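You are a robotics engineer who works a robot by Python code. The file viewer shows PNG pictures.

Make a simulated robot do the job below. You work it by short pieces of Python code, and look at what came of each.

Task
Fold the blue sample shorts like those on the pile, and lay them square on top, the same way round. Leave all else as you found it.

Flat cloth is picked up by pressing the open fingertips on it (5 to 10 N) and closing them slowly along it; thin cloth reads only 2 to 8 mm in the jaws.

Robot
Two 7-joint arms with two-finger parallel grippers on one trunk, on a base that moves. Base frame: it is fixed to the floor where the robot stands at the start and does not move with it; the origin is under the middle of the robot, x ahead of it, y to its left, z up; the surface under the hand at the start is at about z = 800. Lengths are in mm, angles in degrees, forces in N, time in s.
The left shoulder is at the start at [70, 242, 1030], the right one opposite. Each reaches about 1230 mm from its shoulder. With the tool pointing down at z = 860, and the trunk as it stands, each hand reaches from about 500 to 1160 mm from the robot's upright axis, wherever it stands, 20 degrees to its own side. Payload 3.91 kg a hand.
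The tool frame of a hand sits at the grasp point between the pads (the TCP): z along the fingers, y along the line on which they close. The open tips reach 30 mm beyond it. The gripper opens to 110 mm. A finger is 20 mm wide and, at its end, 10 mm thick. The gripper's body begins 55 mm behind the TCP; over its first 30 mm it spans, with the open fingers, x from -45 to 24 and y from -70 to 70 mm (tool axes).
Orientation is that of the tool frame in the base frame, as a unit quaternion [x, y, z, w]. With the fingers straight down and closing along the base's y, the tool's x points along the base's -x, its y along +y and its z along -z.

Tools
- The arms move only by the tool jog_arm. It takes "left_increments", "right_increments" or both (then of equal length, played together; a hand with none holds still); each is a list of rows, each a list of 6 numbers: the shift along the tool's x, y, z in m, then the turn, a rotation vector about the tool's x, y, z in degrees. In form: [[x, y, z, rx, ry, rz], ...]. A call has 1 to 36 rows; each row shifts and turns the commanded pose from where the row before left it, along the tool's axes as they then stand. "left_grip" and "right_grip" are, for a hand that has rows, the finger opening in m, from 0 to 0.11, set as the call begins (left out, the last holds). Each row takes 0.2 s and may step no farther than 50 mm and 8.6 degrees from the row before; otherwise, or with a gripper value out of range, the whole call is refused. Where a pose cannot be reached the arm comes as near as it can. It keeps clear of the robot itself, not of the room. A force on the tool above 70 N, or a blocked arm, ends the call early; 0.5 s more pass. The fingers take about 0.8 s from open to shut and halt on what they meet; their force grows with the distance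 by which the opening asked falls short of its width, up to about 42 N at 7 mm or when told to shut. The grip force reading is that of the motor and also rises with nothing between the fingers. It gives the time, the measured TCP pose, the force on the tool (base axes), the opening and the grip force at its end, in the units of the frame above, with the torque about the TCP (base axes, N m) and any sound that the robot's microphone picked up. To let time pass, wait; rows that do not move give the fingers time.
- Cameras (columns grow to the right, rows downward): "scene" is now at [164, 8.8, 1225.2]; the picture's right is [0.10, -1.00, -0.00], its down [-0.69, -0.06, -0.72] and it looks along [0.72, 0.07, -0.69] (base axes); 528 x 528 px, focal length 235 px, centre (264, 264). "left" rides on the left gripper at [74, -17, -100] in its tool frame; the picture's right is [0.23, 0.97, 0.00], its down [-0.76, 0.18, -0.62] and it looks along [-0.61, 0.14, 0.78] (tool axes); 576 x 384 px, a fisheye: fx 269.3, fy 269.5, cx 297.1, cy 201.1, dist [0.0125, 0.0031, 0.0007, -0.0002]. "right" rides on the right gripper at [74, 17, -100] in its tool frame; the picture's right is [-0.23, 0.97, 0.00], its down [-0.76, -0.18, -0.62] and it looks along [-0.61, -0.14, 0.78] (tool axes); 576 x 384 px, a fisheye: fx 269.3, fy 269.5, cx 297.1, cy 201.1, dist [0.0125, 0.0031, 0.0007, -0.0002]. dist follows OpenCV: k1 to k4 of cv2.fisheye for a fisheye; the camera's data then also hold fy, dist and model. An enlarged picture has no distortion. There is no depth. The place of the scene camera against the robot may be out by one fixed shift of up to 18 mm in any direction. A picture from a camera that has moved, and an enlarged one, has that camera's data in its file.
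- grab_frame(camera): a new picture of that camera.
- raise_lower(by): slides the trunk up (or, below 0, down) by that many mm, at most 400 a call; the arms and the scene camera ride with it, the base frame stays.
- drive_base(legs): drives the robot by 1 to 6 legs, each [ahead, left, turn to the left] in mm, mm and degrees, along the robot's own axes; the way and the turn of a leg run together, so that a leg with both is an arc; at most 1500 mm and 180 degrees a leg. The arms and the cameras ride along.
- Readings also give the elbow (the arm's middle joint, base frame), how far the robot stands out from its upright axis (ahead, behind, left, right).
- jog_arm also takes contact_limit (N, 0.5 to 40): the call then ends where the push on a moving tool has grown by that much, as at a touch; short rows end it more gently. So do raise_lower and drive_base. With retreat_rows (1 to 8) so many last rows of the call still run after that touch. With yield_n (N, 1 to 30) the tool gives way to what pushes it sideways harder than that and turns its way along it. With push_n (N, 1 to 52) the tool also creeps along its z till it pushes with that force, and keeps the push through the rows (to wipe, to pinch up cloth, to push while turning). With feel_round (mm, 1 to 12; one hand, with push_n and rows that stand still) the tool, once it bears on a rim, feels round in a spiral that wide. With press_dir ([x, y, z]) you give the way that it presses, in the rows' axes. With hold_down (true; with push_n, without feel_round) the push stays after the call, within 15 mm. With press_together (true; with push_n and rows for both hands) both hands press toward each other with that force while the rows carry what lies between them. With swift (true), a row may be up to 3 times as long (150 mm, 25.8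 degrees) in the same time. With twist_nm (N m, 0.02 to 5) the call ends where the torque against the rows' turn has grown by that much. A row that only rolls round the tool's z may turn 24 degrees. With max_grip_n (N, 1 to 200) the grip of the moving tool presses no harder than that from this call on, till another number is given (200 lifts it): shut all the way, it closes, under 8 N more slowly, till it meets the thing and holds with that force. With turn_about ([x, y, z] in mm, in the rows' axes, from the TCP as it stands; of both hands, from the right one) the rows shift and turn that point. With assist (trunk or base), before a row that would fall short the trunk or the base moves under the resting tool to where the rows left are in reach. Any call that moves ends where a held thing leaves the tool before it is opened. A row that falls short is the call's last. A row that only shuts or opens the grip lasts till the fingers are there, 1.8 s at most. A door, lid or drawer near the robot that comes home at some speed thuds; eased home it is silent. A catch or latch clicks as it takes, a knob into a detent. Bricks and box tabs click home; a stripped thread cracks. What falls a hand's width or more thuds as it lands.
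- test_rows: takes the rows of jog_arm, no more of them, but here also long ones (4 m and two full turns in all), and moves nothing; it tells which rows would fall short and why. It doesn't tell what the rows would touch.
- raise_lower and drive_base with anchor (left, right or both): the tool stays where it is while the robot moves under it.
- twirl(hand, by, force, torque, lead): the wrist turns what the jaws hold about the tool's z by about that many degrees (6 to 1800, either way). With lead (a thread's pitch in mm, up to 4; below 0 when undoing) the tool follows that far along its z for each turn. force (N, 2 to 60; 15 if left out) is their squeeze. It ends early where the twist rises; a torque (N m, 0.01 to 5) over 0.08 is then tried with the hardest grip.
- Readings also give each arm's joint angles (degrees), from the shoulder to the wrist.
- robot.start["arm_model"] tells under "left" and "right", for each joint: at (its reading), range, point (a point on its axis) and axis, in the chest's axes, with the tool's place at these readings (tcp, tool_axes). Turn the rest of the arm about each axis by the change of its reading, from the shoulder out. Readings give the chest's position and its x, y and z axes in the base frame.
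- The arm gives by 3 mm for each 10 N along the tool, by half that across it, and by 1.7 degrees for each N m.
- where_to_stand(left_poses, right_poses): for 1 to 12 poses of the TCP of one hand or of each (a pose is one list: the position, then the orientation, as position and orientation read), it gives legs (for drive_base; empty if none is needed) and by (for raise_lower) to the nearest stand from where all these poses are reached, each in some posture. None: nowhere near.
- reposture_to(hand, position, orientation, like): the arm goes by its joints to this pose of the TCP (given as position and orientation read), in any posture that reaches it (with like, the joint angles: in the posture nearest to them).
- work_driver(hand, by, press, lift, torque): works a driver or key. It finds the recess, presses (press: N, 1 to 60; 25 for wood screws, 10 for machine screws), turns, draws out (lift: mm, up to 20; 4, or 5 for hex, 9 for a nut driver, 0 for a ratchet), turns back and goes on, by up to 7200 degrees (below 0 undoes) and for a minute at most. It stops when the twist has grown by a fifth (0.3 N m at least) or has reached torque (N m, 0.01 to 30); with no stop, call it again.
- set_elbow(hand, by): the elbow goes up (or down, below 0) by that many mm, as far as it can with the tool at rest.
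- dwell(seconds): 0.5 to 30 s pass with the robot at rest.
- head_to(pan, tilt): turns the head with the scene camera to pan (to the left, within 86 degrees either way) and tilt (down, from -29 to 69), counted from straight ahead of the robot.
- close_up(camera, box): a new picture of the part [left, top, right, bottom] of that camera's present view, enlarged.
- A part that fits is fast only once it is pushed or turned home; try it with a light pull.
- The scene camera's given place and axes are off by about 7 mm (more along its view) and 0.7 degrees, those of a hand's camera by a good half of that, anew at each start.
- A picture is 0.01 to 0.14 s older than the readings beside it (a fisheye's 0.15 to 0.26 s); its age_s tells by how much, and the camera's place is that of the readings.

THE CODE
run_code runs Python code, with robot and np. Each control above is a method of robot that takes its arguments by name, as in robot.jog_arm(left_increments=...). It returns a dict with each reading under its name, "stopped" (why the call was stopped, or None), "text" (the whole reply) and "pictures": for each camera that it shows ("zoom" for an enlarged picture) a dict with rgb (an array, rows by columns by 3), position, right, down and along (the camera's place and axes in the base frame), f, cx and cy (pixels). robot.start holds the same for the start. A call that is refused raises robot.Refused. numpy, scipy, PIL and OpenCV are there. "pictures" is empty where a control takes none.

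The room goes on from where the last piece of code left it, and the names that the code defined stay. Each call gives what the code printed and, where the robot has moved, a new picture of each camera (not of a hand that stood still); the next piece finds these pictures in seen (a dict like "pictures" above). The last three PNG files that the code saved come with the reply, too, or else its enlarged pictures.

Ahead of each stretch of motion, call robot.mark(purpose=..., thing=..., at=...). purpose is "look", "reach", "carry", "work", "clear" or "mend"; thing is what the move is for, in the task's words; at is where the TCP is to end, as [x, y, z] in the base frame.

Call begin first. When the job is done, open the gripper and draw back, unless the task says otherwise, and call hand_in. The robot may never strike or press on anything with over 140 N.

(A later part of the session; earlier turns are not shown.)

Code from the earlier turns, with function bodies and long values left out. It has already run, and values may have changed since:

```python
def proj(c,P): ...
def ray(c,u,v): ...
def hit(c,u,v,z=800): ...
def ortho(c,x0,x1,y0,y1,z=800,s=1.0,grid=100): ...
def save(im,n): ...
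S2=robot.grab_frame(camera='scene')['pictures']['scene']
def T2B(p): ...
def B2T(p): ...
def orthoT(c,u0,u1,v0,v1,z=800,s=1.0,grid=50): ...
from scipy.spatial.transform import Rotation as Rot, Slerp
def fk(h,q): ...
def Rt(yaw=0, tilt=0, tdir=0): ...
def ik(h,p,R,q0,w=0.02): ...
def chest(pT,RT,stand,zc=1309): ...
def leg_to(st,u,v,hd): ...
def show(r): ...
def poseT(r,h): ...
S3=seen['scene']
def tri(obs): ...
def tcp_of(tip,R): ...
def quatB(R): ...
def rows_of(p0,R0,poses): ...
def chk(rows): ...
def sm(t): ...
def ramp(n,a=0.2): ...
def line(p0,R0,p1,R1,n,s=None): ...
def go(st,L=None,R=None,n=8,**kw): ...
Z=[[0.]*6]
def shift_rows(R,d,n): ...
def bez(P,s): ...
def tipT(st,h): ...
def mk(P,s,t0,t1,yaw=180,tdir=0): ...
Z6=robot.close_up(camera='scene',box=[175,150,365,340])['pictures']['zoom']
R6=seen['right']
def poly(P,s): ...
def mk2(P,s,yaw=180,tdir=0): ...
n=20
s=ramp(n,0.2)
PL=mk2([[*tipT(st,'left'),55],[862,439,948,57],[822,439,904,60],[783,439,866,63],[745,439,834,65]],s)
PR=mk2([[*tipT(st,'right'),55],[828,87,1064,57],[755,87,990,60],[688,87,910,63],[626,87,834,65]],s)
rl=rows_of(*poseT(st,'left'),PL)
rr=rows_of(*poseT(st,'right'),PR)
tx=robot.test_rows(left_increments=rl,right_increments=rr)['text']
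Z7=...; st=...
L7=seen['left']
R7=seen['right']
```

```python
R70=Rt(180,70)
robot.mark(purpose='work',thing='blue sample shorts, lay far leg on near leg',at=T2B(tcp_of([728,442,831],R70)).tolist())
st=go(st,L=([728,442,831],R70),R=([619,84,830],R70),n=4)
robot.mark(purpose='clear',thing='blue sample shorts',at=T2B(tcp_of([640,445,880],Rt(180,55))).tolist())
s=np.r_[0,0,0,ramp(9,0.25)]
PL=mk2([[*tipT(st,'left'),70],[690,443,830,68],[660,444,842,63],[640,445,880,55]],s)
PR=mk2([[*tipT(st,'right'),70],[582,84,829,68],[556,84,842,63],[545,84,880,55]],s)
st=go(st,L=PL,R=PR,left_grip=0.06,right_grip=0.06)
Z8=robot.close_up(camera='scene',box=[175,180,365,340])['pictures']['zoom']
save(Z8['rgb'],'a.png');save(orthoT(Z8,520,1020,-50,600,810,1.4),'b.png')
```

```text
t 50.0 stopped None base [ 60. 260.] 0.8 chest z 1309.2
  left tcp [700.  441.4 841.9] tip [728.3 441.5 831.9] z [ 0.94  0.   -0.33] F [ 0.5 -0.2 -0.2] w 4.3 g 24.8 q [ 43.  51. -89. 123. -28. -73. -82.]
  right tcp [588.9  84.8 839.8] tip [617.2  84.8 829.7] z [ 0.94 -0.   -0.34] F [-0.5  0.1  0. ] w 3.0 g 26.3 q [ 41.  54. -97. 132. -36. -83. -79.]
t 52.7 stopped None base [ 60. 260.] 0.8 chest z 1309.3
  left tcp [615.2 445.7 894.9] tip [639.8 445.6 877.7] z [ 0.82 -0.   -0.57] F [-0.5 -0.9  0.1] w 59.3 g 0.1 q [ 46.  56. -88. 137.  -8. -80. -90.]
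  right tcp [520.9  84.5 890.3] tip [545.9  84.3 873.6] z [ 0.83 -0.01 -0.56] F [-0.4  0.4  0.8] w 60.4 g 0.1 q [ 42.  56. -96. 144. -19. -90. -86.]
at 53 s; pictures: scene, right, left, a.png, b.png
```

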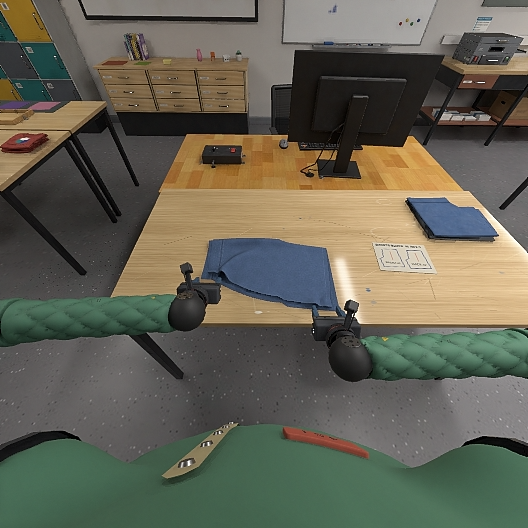

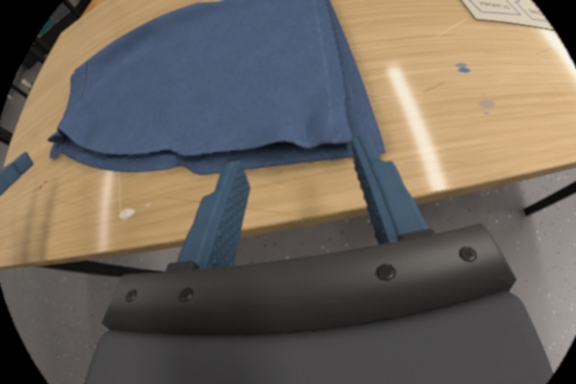

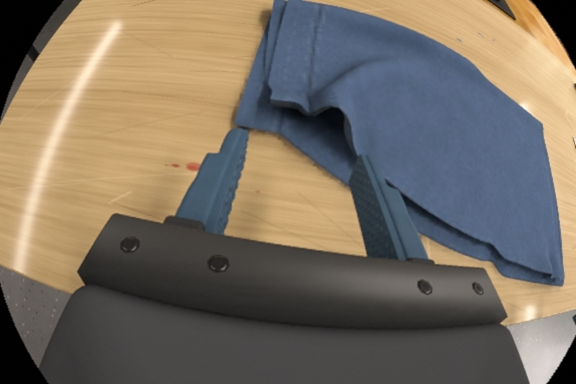

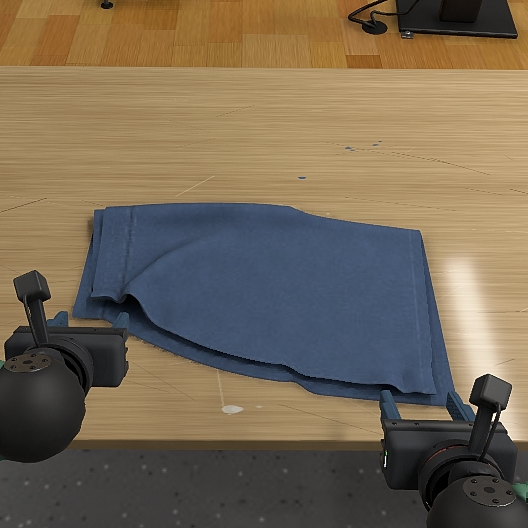

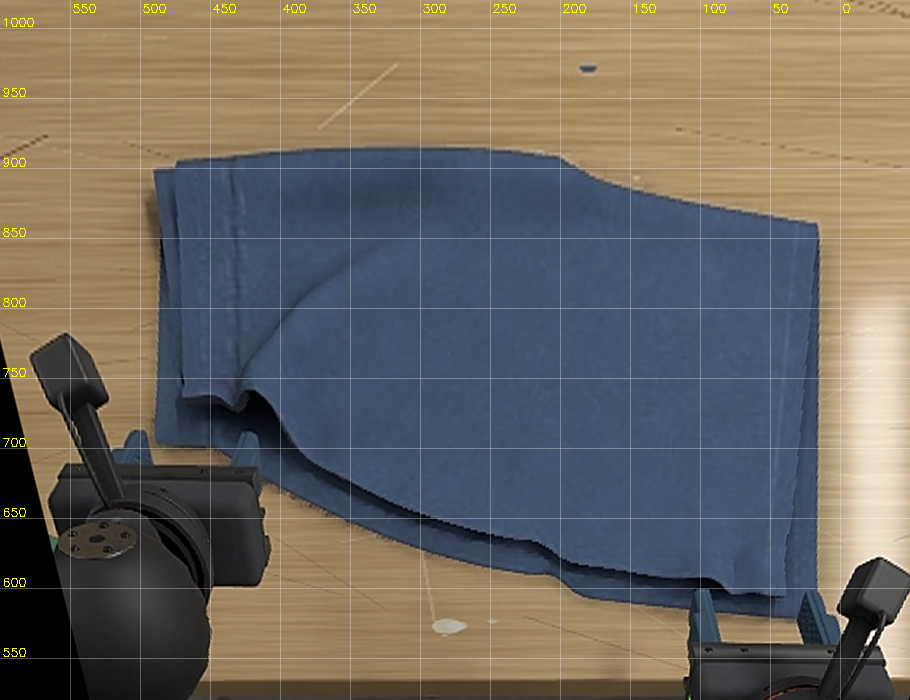

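```python
L8=seen['left'];R8=seen['right'];S8=seen['scene']
ZL=robot.close_up(camera='left',box=[220,0,400,180])['pictures']['zoom']
ZS=robot.close_up(camera='scene',box=[195,230,255,290])['pictures']['zoom']
save(ZL['rgb'],'a.png');save(ZS['rgb'],'b.png')
print('leg foot R',np.round(B2T(hit(S8,435,378,0))),np.round(B2T(hit(S3,450,416,0))),'L',np.round(B2T(hit(S8,181,377,0))))
print('leg upper',tri([(S8,(505,329)),(S2,(436,368))]))
```

```text
leg foot R [ 581. -744.    0.] [ 589. -737.    0.] L [577. 751.   0.]
leg upper (array([ 727.7, -977.6,  344.9]), [array([0.1, 0.8]), array([-0.3, -0.8])])
at 53 s; pictures: a.png, b.png
```

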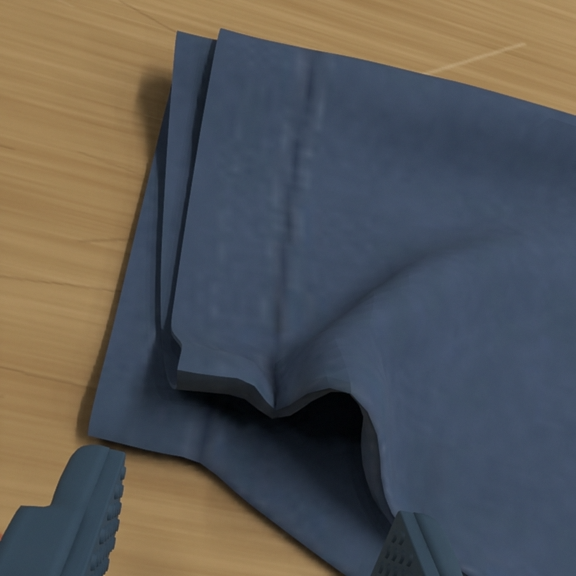

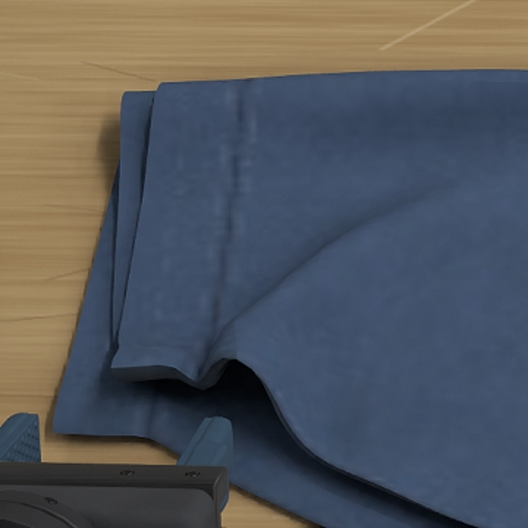

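```python
print('A corner L',B2T(hit(ZL,89,435,806)).round(1),'S',B2T(hit(ZS,53,433,806)).round(1))
off=hit(ZL,89,435,806)-hit(ZS,53,433,806)
ZSc=dict(ZS);ZSc['position']=ZS['position']+off
for nm,a,b in [('B corner',(178,373),(112,368)),('seam',(275,410),(205,383)),('ridge',(335,390),(232,358)),('fold top',(220,29),(159,84)),('fold inner',(177,32),(123,92))]:
    print(nm,tri([(ZL,a),(ZSc,b)]))
print(B2T(ZL['position']),B2T(ZS['position']))
```

```text
A corner L [699.1 496.2 806. ] S [705.3 489.1 806. ]
B corner (array([711.4, 468.8, 834.1]), [array([-0.1,  0.5]), array([ 0. , -0.4])])
seam (array([714.4, 433.6, 821.3]), [array([-0.6,  2.2]), array([ 0.1, -1.9])])
ridge (array([709.5, 418.8, 844.7]), [array([-0.7,  3.2]), array([-0.1, -2.5])])
fold top (array([880. , 476.4, 828.8]), [array([2.6, 4.2]), array([-3. , -2.1])])
fold inner (array([879.8, 493.7, 823.4]), [array([2.5, 3.4]), array([-2.7, -1.6])])
[ 574.86415724  463.81958855 1014.3       ] [ 209.13875775  259.37629037 1493.7       ]
at 53 s; pictures: none, as the robot has not moved
```

```python
n=14;s=ramp(n,0.15)
R0v=Rt(180,0)
PL=[(tcp_of(p,Rt(180,55*(1-min(1,k*1.15)))),Rt(180,55*(1-min(1,k*1.15)))) for p,k in zip(bez([tipT(st,'left'),[700,487,905],[724,487,880],[724,487,818]],s),s)]
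PR=[(tcp_of(p,Rt(180-80*k,55-40*k)),Rt(180-80*k,55-40*k)) for p,k in zip(bez([tipT(st,'right'),[590,100,940],[650,180,950]],s),s)]
rl=rows_of(*poseT(st,'left'),PL);rr=rows_of(*poseT(st,'right'),PR);print(chk(rl),chk(rr))
tx=robot.test_rows(left_increments=rl,right_increments=rr)['text'];print(tx)
if tx.startswith('every row'):
    robot.mark(purpose='reach',thing='blue sample shorts, wrinkled waistband end',at=T2B(PL[-1][0]).tolist())
    st=go(st,L=PL,R=PR,right_grip=0.05)
    a=robot.close_up(camera='left',box=[200,40,440,280])
```

```text
(np.float64(16.5), np.float64(5.06), 14) (np.float64(16.1), np.float64(7.15), 14)
right hand would fall short: row 1, 2, 3 (row 1: joint 4 at its end (1 is at the shoulder); short by 5.0 mm and 3.0 degrees; another posture of the arm reaches the last pose; with assist the robot looks for a place from which the rows are in reach)
at 53 s; pictures: scene
```

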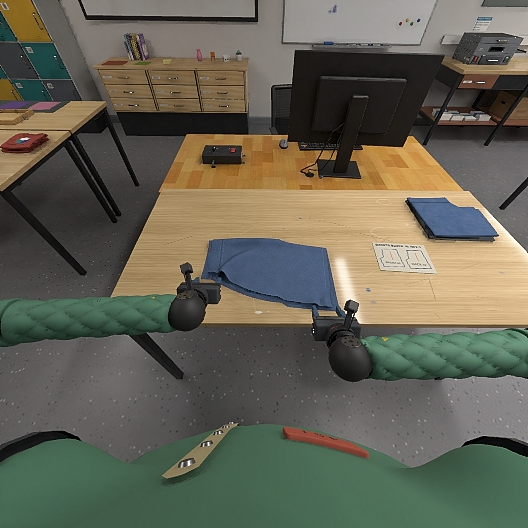

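```python
PR=[(tcp_of(p,Rt(180-80*k,55-40*k)),Rt(180-80*k,55-40*k)) for p,k in zip(bez([tipT(st,'right'),[630,90,880],[680,180,920]],s),s)]
rr=rows_of(*poseT(st,'right'),PR);print(chk(rr))
tx=robot.test_rows(left_increments=rl,right_increments=rr)['text'];print(tx)
if tx.startswith('every row') or 'row 1 (' in tx:
    robot.mark(purpose='reach',thing='blue sample shorts, wrinkled waistband end',at=T2B(PL[-1][0]).tolist())
    st=go(st,L=PL,R=PR,right_grip=0.05)
    a=robot.close_up(camera='left',box=[200,40,440,280])
```

```text
(np.float64(17.4), np.float64(7.15), 14)
every row is in reach
t 56.4 stopped None base [ 60. 260.] 0.8 chest z 1309.1
  left tcp [724.2 488.6 849.1] tip [724.1 488.6 819.1] z [-0.  0. -1.] F [-0.4 -0.5  1.2] w 59.3 g 0.1 q [  60.   51.  -82.  112.   66.  -82. -119.]
  right tcp [671.8 179.7 949.2] tip [679.7 179.6 920.2] z [ 0.26 -0.   -0.97] F [0.4 0.9 0.7] w 50.6 g 0.0 q [  44.   36.  -60.  126.   44. -104.  -29.]
at 56 s; pictures: scene, right, left, 070_zoom.png
```

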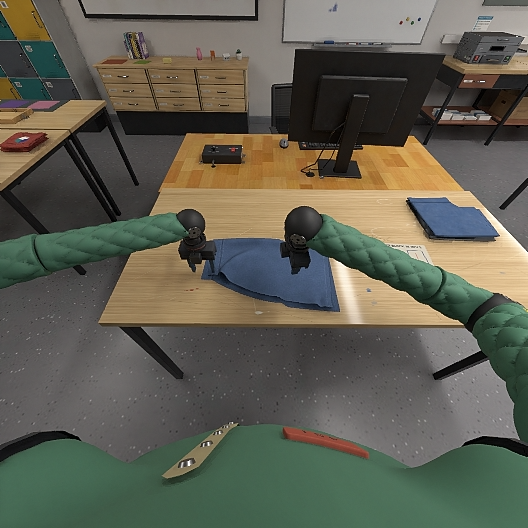

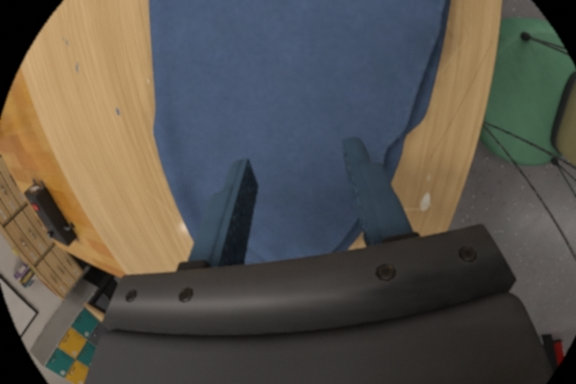

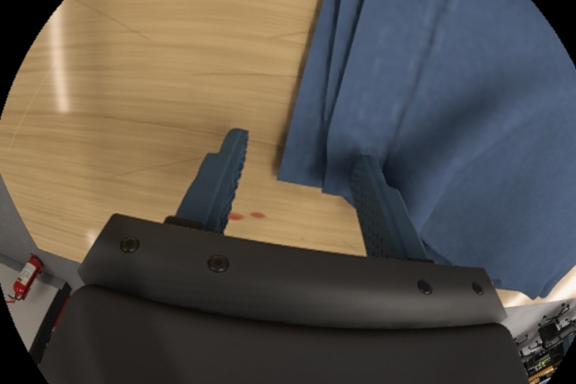

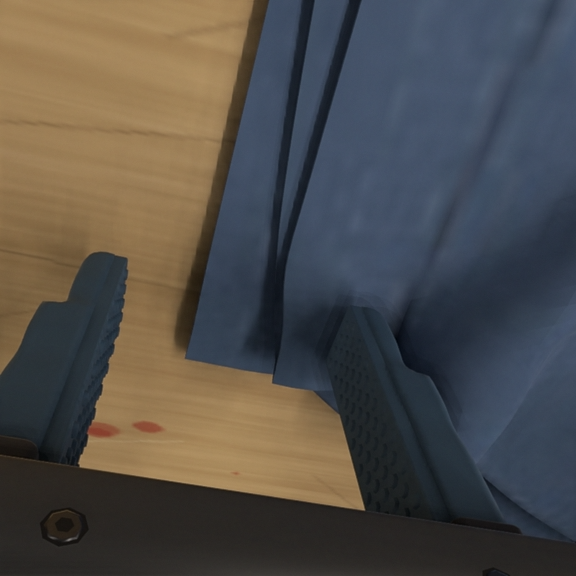

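```python
s=ramp(8,0.25)
PL=[(tcp_of(p,R0v),R0v) for p in poly([tipT(st,'left'),[724,492,811.5],[724,503,811],[725,515,811]],s)]
robot.mark(purpose='work',thing='blue sample shorts, smooth the wrinkle',at=T2B(PL[-1][0]).tolist())
st=go(st,L=PL)
a=robot.close_up(camera='left',box=[200,40,440,280]);b=robot.close_up(camera='scene',box=[185,220,285,320])
```

```text
t 58.4 stopped None base [ 60. 260.] 0.8 chest z 1309.1
  left tcp [726.  513.  843.5] tip [725.9 513.1 813.5] z [-0.  0. -1.] F [-0.6  0.4  0.2] w 59.3 g 0.0 q [  59.   53.  -82.  111.   66.  -81. -122.]
  right tcp [671.7 179.3 949. ] tip [679.5 179.3 920. ] z [ 0.26 -0.   -0.97] F [ 0.4 -0.9 -0.2] w 50.6 g 0.0 q [  44.   36.  -60.  126.   44. -104.  -29.]
at 58 s; pictures: scene, left, 073_zoom.png, 074_zoom.png
```

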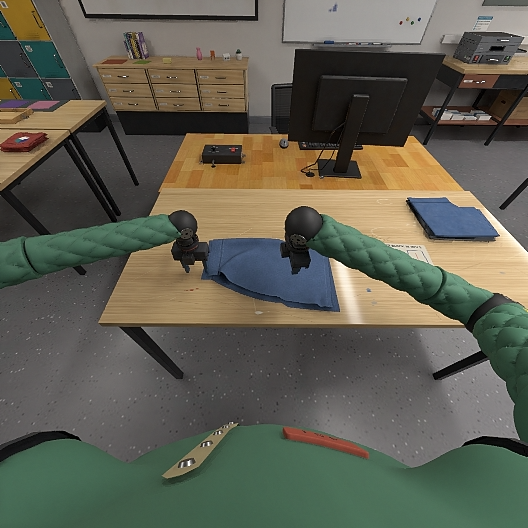

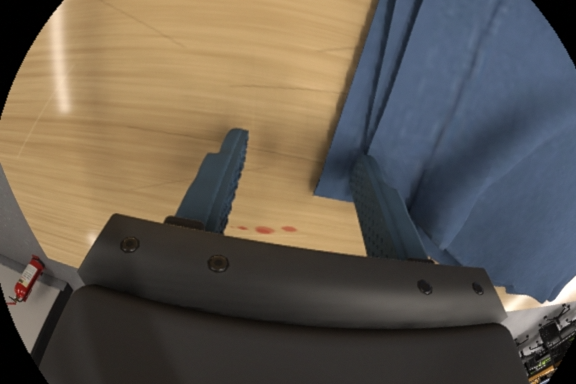

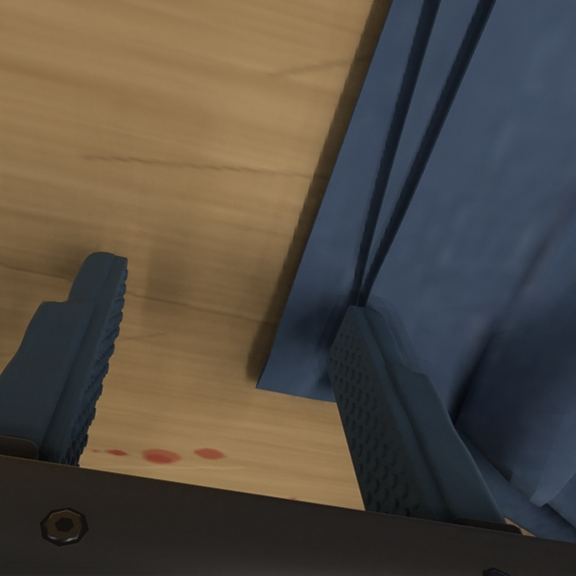

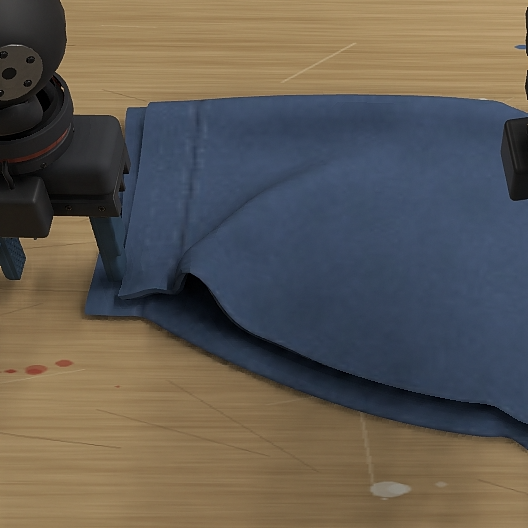

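```python
s=ramp(5,0.3)
PL=[(tcp_of(p,R0v),R0v) for p in bez([tipT(st,'left'),[725,510,828],[725,488,828],[725,488,812]],s)]
robot.mark(purpose='mend',thing='blue sample shorts, smooth the wrinkle',at=T2B([725,512,838]).tolist())
st=go(st,L=PL)
st=robot.jog_arm(left_increments=Z*4+shift_rows(R0v,[0,23,0],6),push_n=3);show(st)
a=robot.close_up(camera='left',box=[200,40,440,280]);b=robot.close_up(camera='scene',box=[185,220,285,320])
```

```text
t 59.7 stopped None base [ 60. 260.] 0.8 chest z 1309.1
  left tcp [723.  486.9 841.7] tip [722.9 487.  811.7] z [-0.  0. -1.] F [-0.7  0.1  0.8] w 59.3 g 0.0 q [  59.   51.  -82.  111.   66.  -82. -119.]
  right tcp [671.7 179.4 949. ] tip [679.5 179.4 920. ] z [ 0.26 -0.   -0.97] F [ 1.  -0.6 -0.3] w 50.6 g 0.1 q [  44.   36.  -60.  126.   44. -104.  -29.]
t 62.1 stopped None base [ 60. 260.] 0.8 chest z 1309.1
  left tcp [722.5 511.6 836.9] tip [722.6 511.4 806.9] z [ 0.   -0.01 -1.  ] F [ 0.4 -1.2  1. ] w 59.3 g 1.2 q [  58.   53.  -82.  111.   66.  -80. -122.]
  right tcp [671.6 179.3 949.1] tip [679.4 179.2 920.1] z [ 0.26 -0.   -0.97] F [ 0.2 -0.2  0.2] w 50.6 g 0.1 q [  44.   36.  -60.  126.   44. -104.  -29.]
at 62 s; pictures: scene, left, 078_zoom.png, 079_zoom.png
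```

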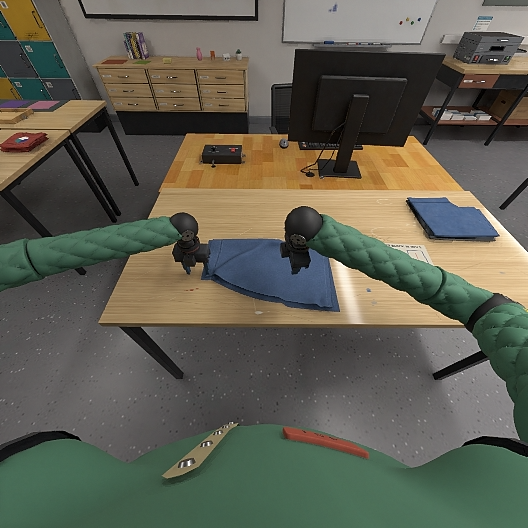

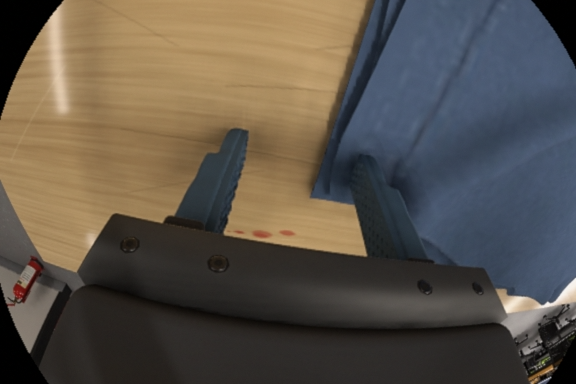

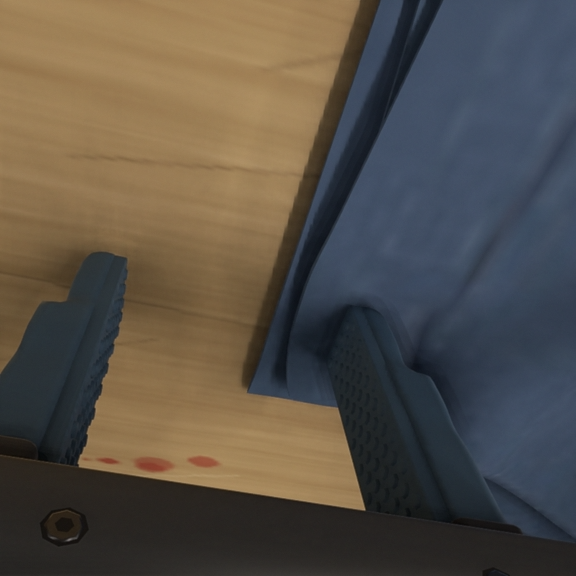

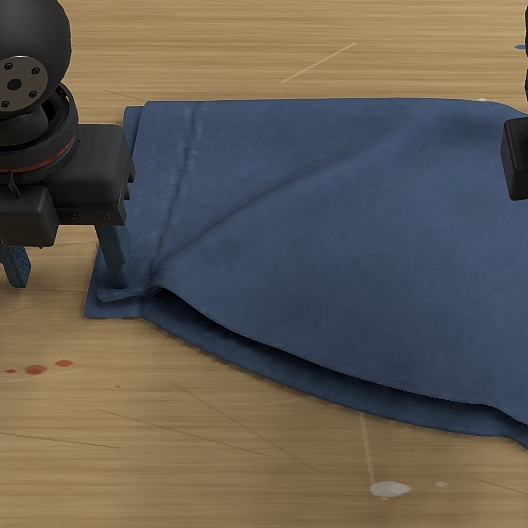

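```python
def Rq(yaw,lean,roll):
    # lean: fingers toward +u; roll: fingers toward -v
    return Rot.from_rotvec([0,-np.radians(lean),0]).as_matrix()@Rt(yaw,roll,-90)
RL=Rq(180,-6,6);RR=Rq(0,6,6);print(RL[:,2],RR[:,2])
n=16;s=ramp(n,0.15);sl=np.r_[ramp(10,0.25),np.ones(6)]
PL=[(tcp_of(p,Rq(180,-6*k,6*k)),Rq(180,-6*k,6*k)) for p,k in zip(bez([tipT(st,'left'),[722,511,885],[862,474,885],[862,474,842]],sl),sl)]
PR=[(tcp_of(p,Rq(100*(1-k),15-9*k,6*k)),Rq(100*(1-k),15-9*k,6*k)) for p,k in zip(bez([tipT(st,'right'),[700,300,920],[718,477,900],[718,477,842]],s),s)]
rl=rows_of(*poseT(st,'left'),PL);rr=rows_of(*poseT(st,'right'),PR);print(chk(rl),chk(rr))
tx=robot.test_rows(left_increments=rl,right_increments=rr)['text'];print(tx)
if tx.startswith('every row'):
    robot.mark(purpose='reach',thing='blue sample shorts, both ends of the waistband',at=T2B(PL[-1][0]).tolist())
    st=go(st,L=PL,R=PR,left_grip=0.056,right_grip=0.052)
    L9=robot.grab_frame(camera='left')['pictures']['left'];R9=robot.grab_frame(camera='right')['pictures']['right']
    save(np.hstack([orthoT(L9,740,940,380,560,812,3,20),orthoT(R9,640,840,380,560,808,3,20)]),'a.png')
```

```text
[-0.10395585 -0.10452846 -0.9890738 ] [ 0.10395585 -0.10452846 -0.9890738 ]
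(np.float64(26.9), np.float64(1.03), 16) (np.float64(28.8), np.float64(7.04), 16)
every row is in reach
t 66.0 stopped None base [ 60. 260.] 0.8 chest z 1307.8
  left tcp [866.7 478.1 870.2] tip [863.7 475.1 840.5] z [-0.1  -0.1  -0.99] F [ 0.4 -0.   1.5] w 56.4 g 0.1 q [  64.   41.  -78.   90.   78.  -84. -133.]
  right tcp [715.6 481.2 872. ] tip [718.5 478.1 842.3] z [ 0.1  -0.1  -0.99] F [-0.5 -0.3 -0.1] w 52.4 g 0.1 q [  54.    4.  -75.   92.   46. -105.   78.]
at 66 s; pictures: scene, right, left, a.png
```

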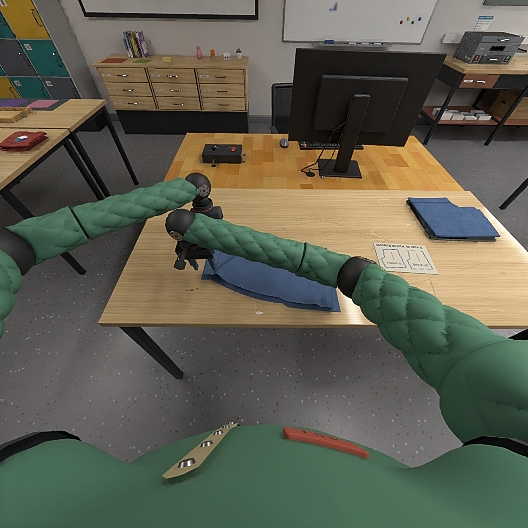

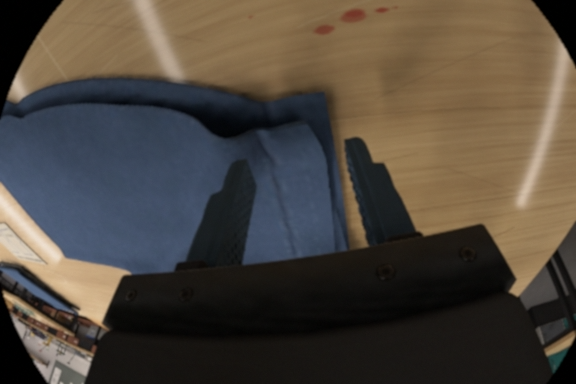

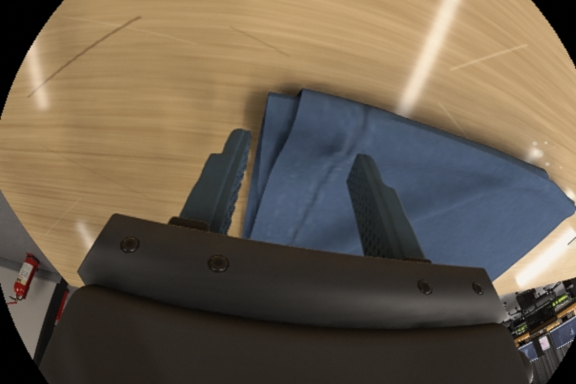

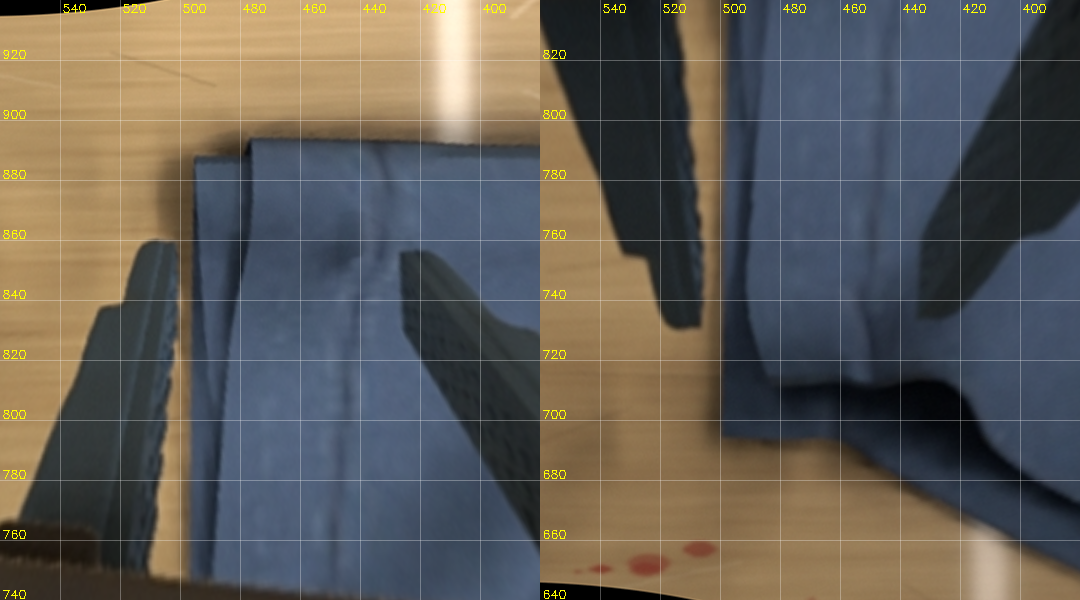

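```python
robot.mark(purpose='reach',thing='blue sample shorts, both ends of the waistband',at=T2B([868,476,834]).tolist())
st=go(st,L=([867,474,813],RL),R=([717,480,812],RR),n=4)
st=robot.jog_arm(left_increments=Z*7,right_increments=Z*7,push_n=8);show(st)
for h in ['left','right']: print(h,B2T(st[h+'_wrist_torque']).round(2))
a=robot.close_up(camera='left',box=[200,60,400,260]);b=robot.close_up(camera='right',box=[200,60,400,260])
```

```text
t 67.4 stopped None base [ 60. 260.] 0.8 chest z 1307.8
  left tcp [868.8 476.2 843.7] tip [865.7 473.  814. ] z [-0.1  -0.1  -0.99] F [-0.1  0.2  0.3] w 56.4 g 0.1 q [  62.   40.  -78.   88.   77.  -83. -134.]
  right tcp [714.8 484.9 841.3] tip [718.  481.9 811.6] z [ 0.11 -0.1  -0.99] F [-0.9  0.3 -0.5] w 52.4 g 0.1 q [  52.    4.  -76.   90.   44. -103.   78.]
t 68.9 stopped None base [ 60. 260.] 0.8 chest z 1308.3
  left tcp [869.4 475.4 834.4] tip [866.5 472.4 804.7] z [-0.1  -0.1  -0.99] F [ 0.2 -0.2  8.2] w 56.6 g 0.1 q [  62.   40.  -78.   88.   77.  -82. -134.]
  right tcp [717.  484.3 835.1] tip [720.  481.4 805.4] z [ 0.1  -0.1  -0.99] F [-1.7 -2.2  9.3] w 52.2 g 0.0 q [  52.    4.  -76.   90.   44. -102.   77.]
left [ 0.25 -0.1  -0.02]
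right [0.13 0.08 0.04]
at 69 s; pictures: scene, right, left, 088_zoom.png, 089_zoom.png
```

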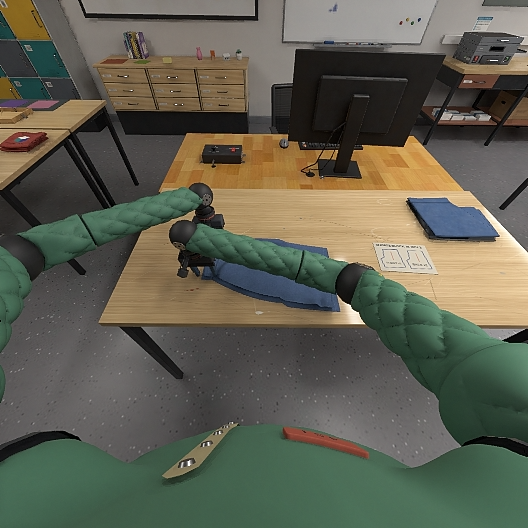

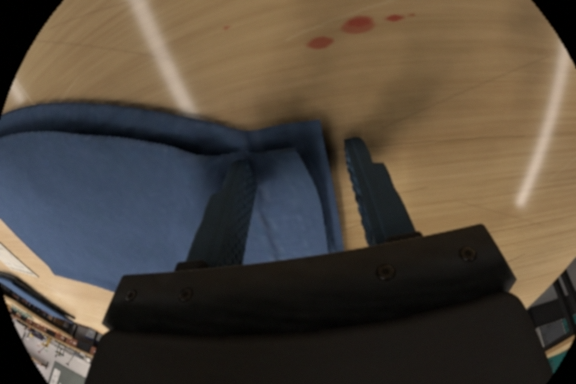

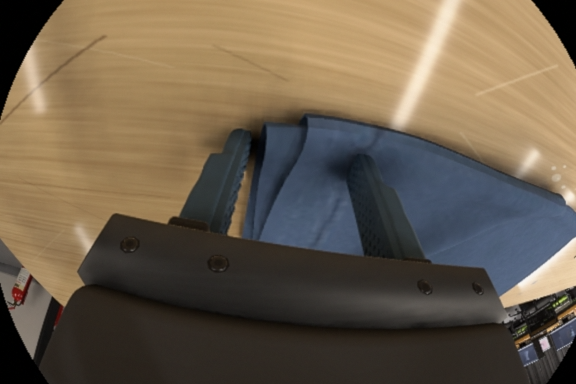

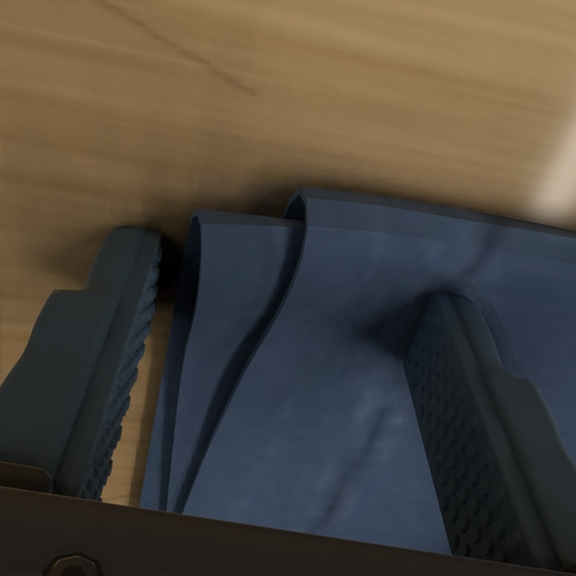

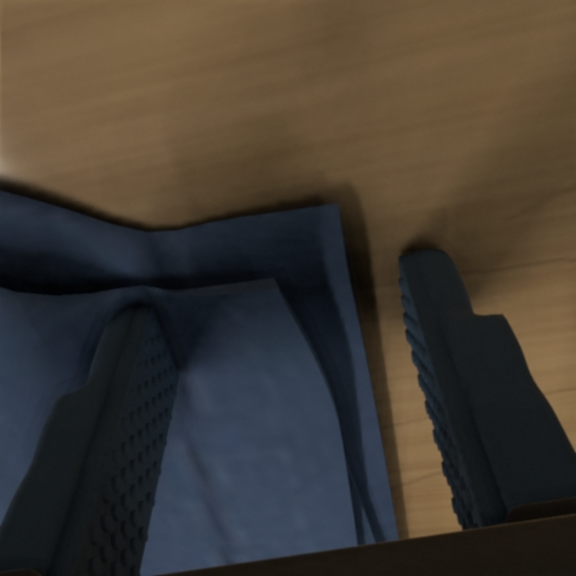

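```python
def sweep_rows(yaw,lean,g0,n,hst=4.5,th0=6,gend=10,thmax=15):
    def pose(g):
        th=min(thmax,max(th0,np.degrees(np.arcsin(min(1,hst/(g+6))))))
        R=Rq(yaw,lean,th);gh=R[:,1]*np.sign(R[1,1])
        N=np.array([0,0,max(hst,(g+6)*np.sin(np.radians(th0)))])
        return N+gh*g/2-30*R[:,2],R
    P=[pose(max(gend,g0-2.9*k)) for k in range(n+1)]
    return rows_of(*P[0],P[1:])
rl=sweep_rows(180,-6,56.5,19);rr=sweep_rows(0,6,52.2,19);print(chk(rl),chk(rr))
robot.mark(purpose='work',thing='blue sample shorts, pinch the waistband',at=T2B([869,457,834]).tolist())
st=robot.jog_arm(left_increments=rl,right_increments=rr,left_grip=0,right_grip=0,max_grip_n=7.5,push_n=8);show(st)
for h in ['left','right']: print(h,B2T(st[h+'_wrist_torque']).round(2))
a=robot.close_up(camera='left',box=[220,80,380,240]);b=robot.close_up(camera='right',box=[220,80,380,240])
```

```text
(np.float64(1.5), np.float64(1.84), 19) (np.float64(1.5), np.float64(2.13), 19)
t 73.2 stopped None base [ 60. 260.] 0.8 chest z 1309.7
  left tcp [868.9 458.  834.8] tip [865.7 450.1 806. ] z [-0.1  -0.26 -0.96] F [-1.4  2.7  5.9] w 24.4 g 1.3 q [  59.   40.  -74.   87.   82.  -78. -137.]
  right tcp [716.6 468.3 835.1] tip [719.7 460.6 806.3] z [ 0.1  -0.26 -0.96] F [0.9 0.7 6.1] w 12.6 g 5.8 q [  54.    3.  -79.   88.   43. -109.   78.]
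left [ 0.18 -0.    0.  ]
right [-0.02 -0.06  0.02]
at 74 s; pictures: scene, right, left, 092_zoom.png, 093_zoom.png
```

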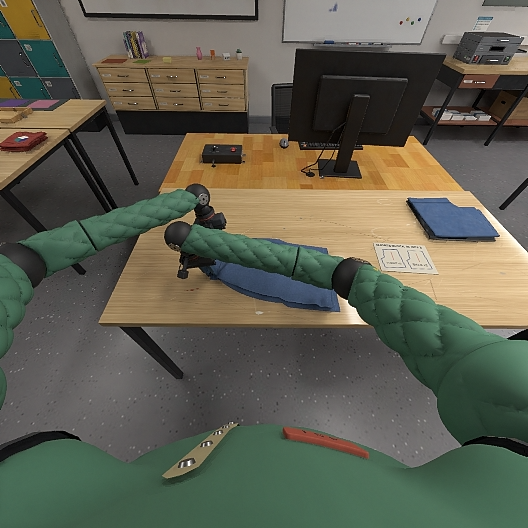

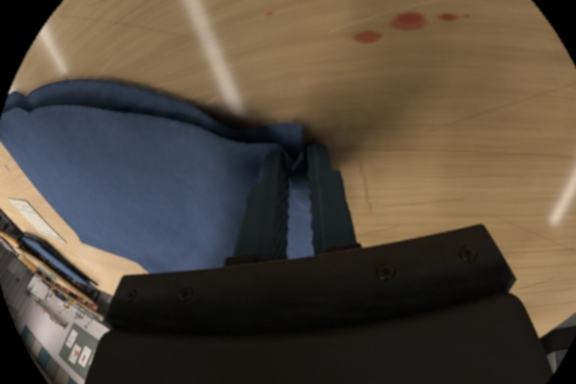

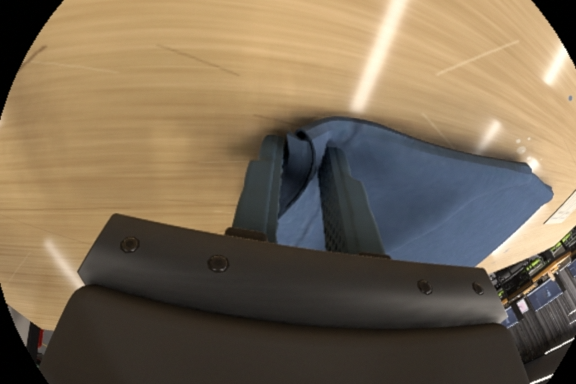

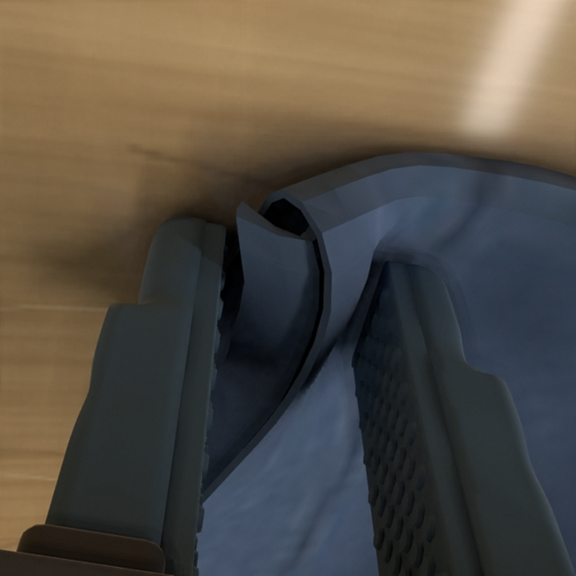

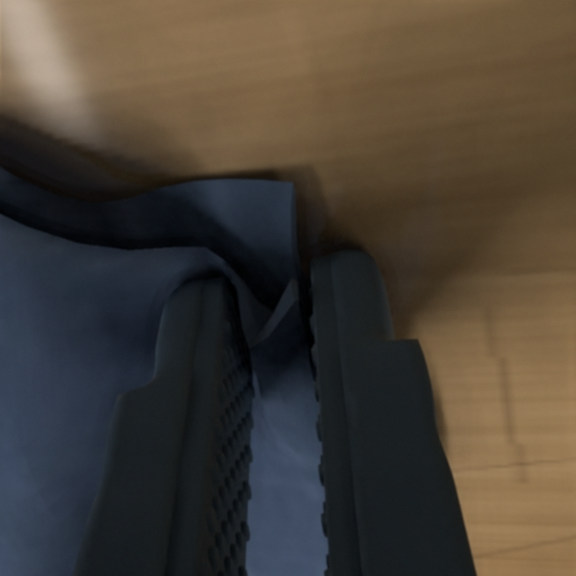

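```python
Ra=robot.grab_frame(camera='right')['pictures']['right'];La=robot.grab_frame(camera='left')['pictures']['left']
a=robot.close_up(camera='right',box=[255,105,345,195])['pictures']['zoom']
save(a['rgb'],'a.png')
save(np.hstack([orthoT(La,760,940,340,520,808,3,20),orthoT(Ra,620,800,340,520,806,3,20)]),'b.png')
b=robot.close_up(camera='scene',box=[175,220,275,320])['pictures']['zoom'];save(b['rgb'],'c.png')
```

```text
at 74 s; pictures: a.png, b.png, c.png
```

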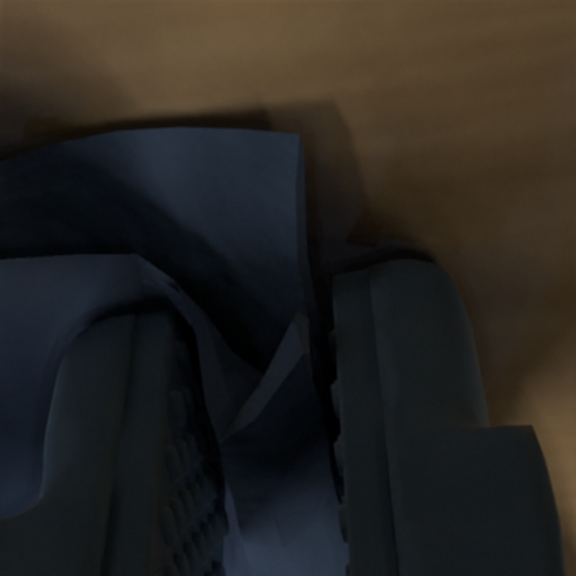

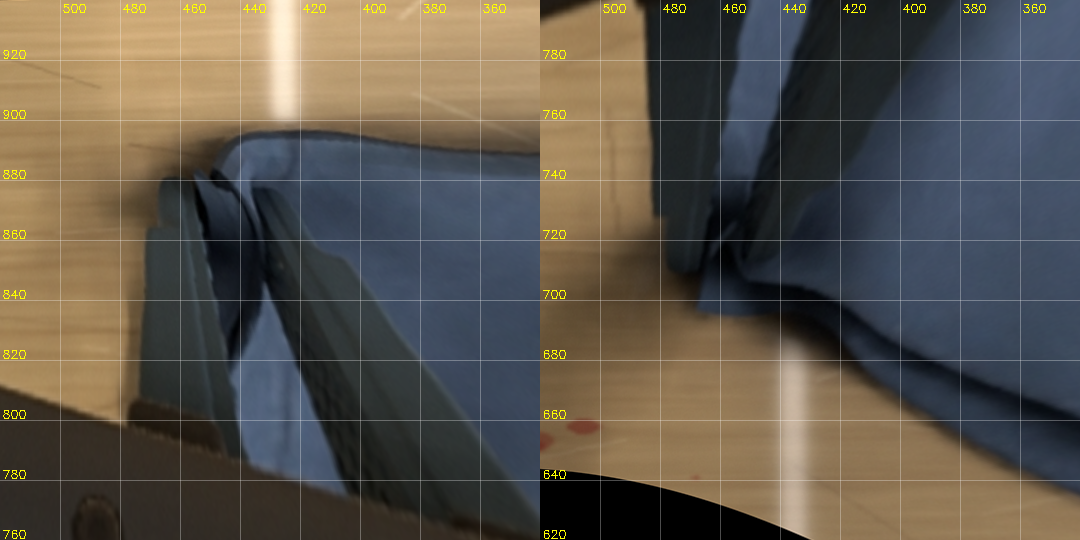

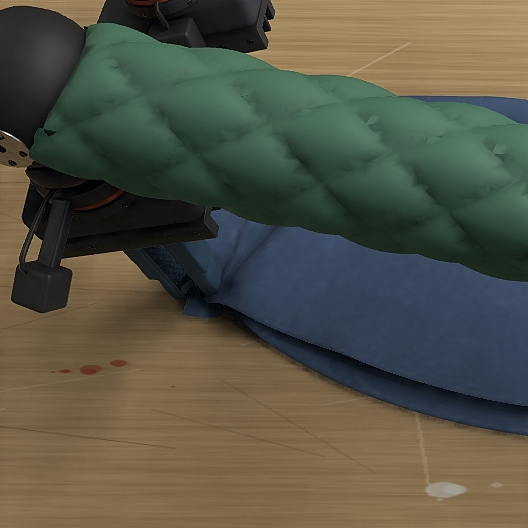

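```python
RL=Rq(180,-6,3.5);RR=Rq(0,6,3.5)
robot.mark(purpose='mend',thing='blue sample shorts, new grip on the waistband',at=T2B([869,475,868]).tolist())
s=ramp(6,0.25)
def mk3(h,P,R1,s):
    p,R=poseT(st,h);rv=Rot.from_matrix(R1@R.T).as_rotvec()
    return [(tcp_of(q,Rot.from_rotvec(rv*k).as_matrix()@R),Rot.from_rotvec(rv*k).as_matrix()@R) for q,k in zip(bez([tipT(st,h)]+P,s),s)]
st=go(st,L=mk3('left',[[866,472,812],[866,474,842]],RL,s),R=mk3('right',[[720,480,812],[720,480,842]],RR,s),left_grip=0.056,right_grip=0.054,max_grip_n=25)
L9=robot.grab_frame(camera='left')['pictures']['left'];R9=robot.grab_frame(camera='right')['pictures']['right']
save(np.hstack([orthoT(L9,740,940,380,560,812,3,20),orthoT(R9,640,840,380,560,808,3,20)]),'a.png')
```

```text
t 75.7 stopped None base [ 60. 260.] 0.8 chest z 1308.6
  left tcp [869.3 475.2 871.5] tip [866.3 473.3 841.7] z [-0.1  -0.06 -0.99] F [0.1 0.8 0. ] w 55.4 g 0.1 q [  64.   40.  -78.   90.   76.  -86. -133.]
  right tcp [716.9 481.1 867.8] tip [720.  479.3 838. ] z [ 0.1  -0.06 -0.99] F [-0.3  0.2 -0.7] w 54.4 g 0.0 q [  55.    5.  -77.   93.   48. -102.   80.]
at 76 s; pictures: scene, right, left, a.png
```

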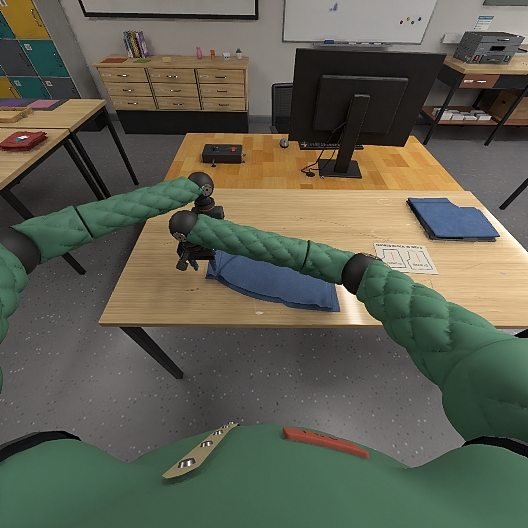

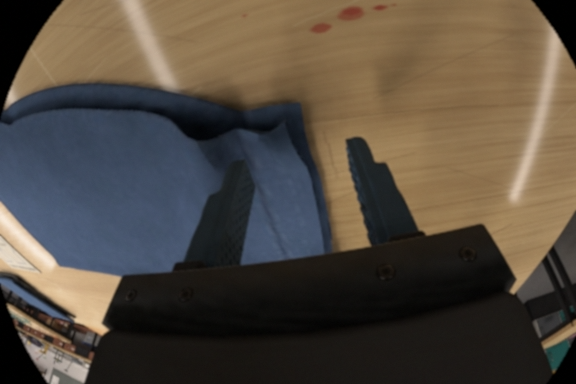

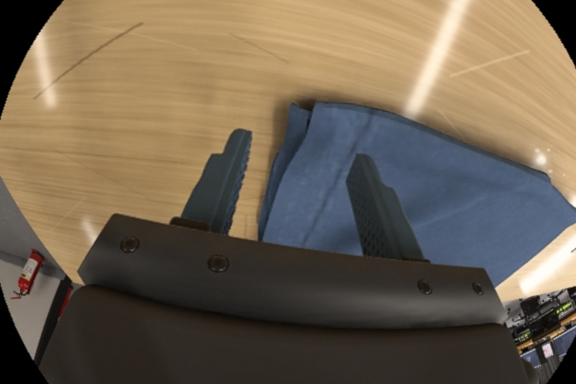

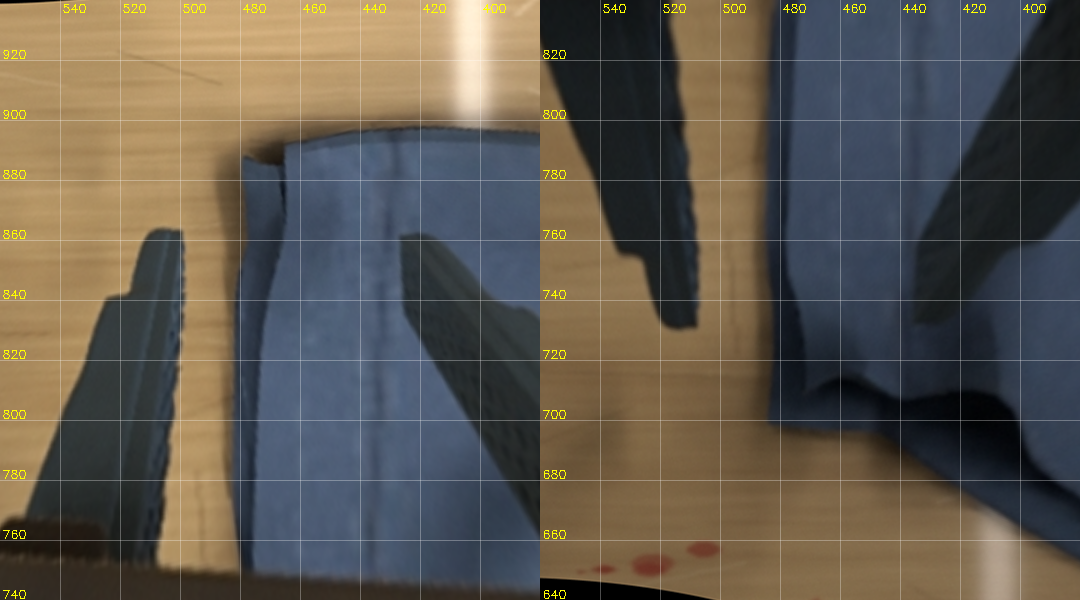

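```python
robot.mark(purpose='mend',thing='blue sample shorts, new grip on the waistband',at=T2B([867,459,834]).tolist())
s=ramp(5,0.25)
st=go(st,L=mk3('left',[[864,457,835],[864,457,812]],RL,s),R=mk3('right',[[723,461,835],[723,461,812]],RR,s))
st=robot.jog_arm(left_increments=Z*7,right_increments=Z*7,push_n=8);show(st)
for h in ['left','right']: print(h,B2T(st[h+'_wrist_torque']).round(2))
a=robot.close_up(camera='left',box=[200,60,400,260]);b=robot.close_up(camera='right',box=[200,60,400,260])
```

```text
t 77.2 stopped None base [ 60. 260.] 0.8 chest z 1308.6
  left tcp [866.7 459.7 841.5] tip [863.6 457.9 811.7] z [-0.1  -0.06 -0.99] F [-0.8  0.1  0.3] w 55.4 g 0.1 q [  62.   39.  -78.   88.   75.  -85. -133.]
  right tcp [719.5 462.  841.9] tip [722.6 460.2 812.1] z [ 0.1  -0.06 -0.99] F [-0.6  0.3  0. ] w 54.4 g 0.0 q [  53.    7.  -77.   93.   47. -100.   79.]
t 78.8 stopped None base [ 60. 260.] 0.8 chest z 1308.6
  left tcp [865.8 459.8 832.7] tip [862.8 457.9 802.9] z [-0.1  -0.07 -0.99] F [-1.3  0.6  8.3] w 55.8 g 0.1 q [  62.   38.  -78.   88.   75.  -84. -133.]
  right tcp [719.9 462.9 833.2] tip [723.  461.  803.4] z [ 0.1  -0.07 -0.99] F [-2.1 -1.5  8.7] w 54.1 g 0.1 q [ 53.   7. -77.  92.  46. -99.  78.]
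left [-0.    0.03  0.09]
right [-0.12  0.12 -0.03]
at 79 s; pictures: scene, right, left, 105_zoom.png, 106_zoom.png
```

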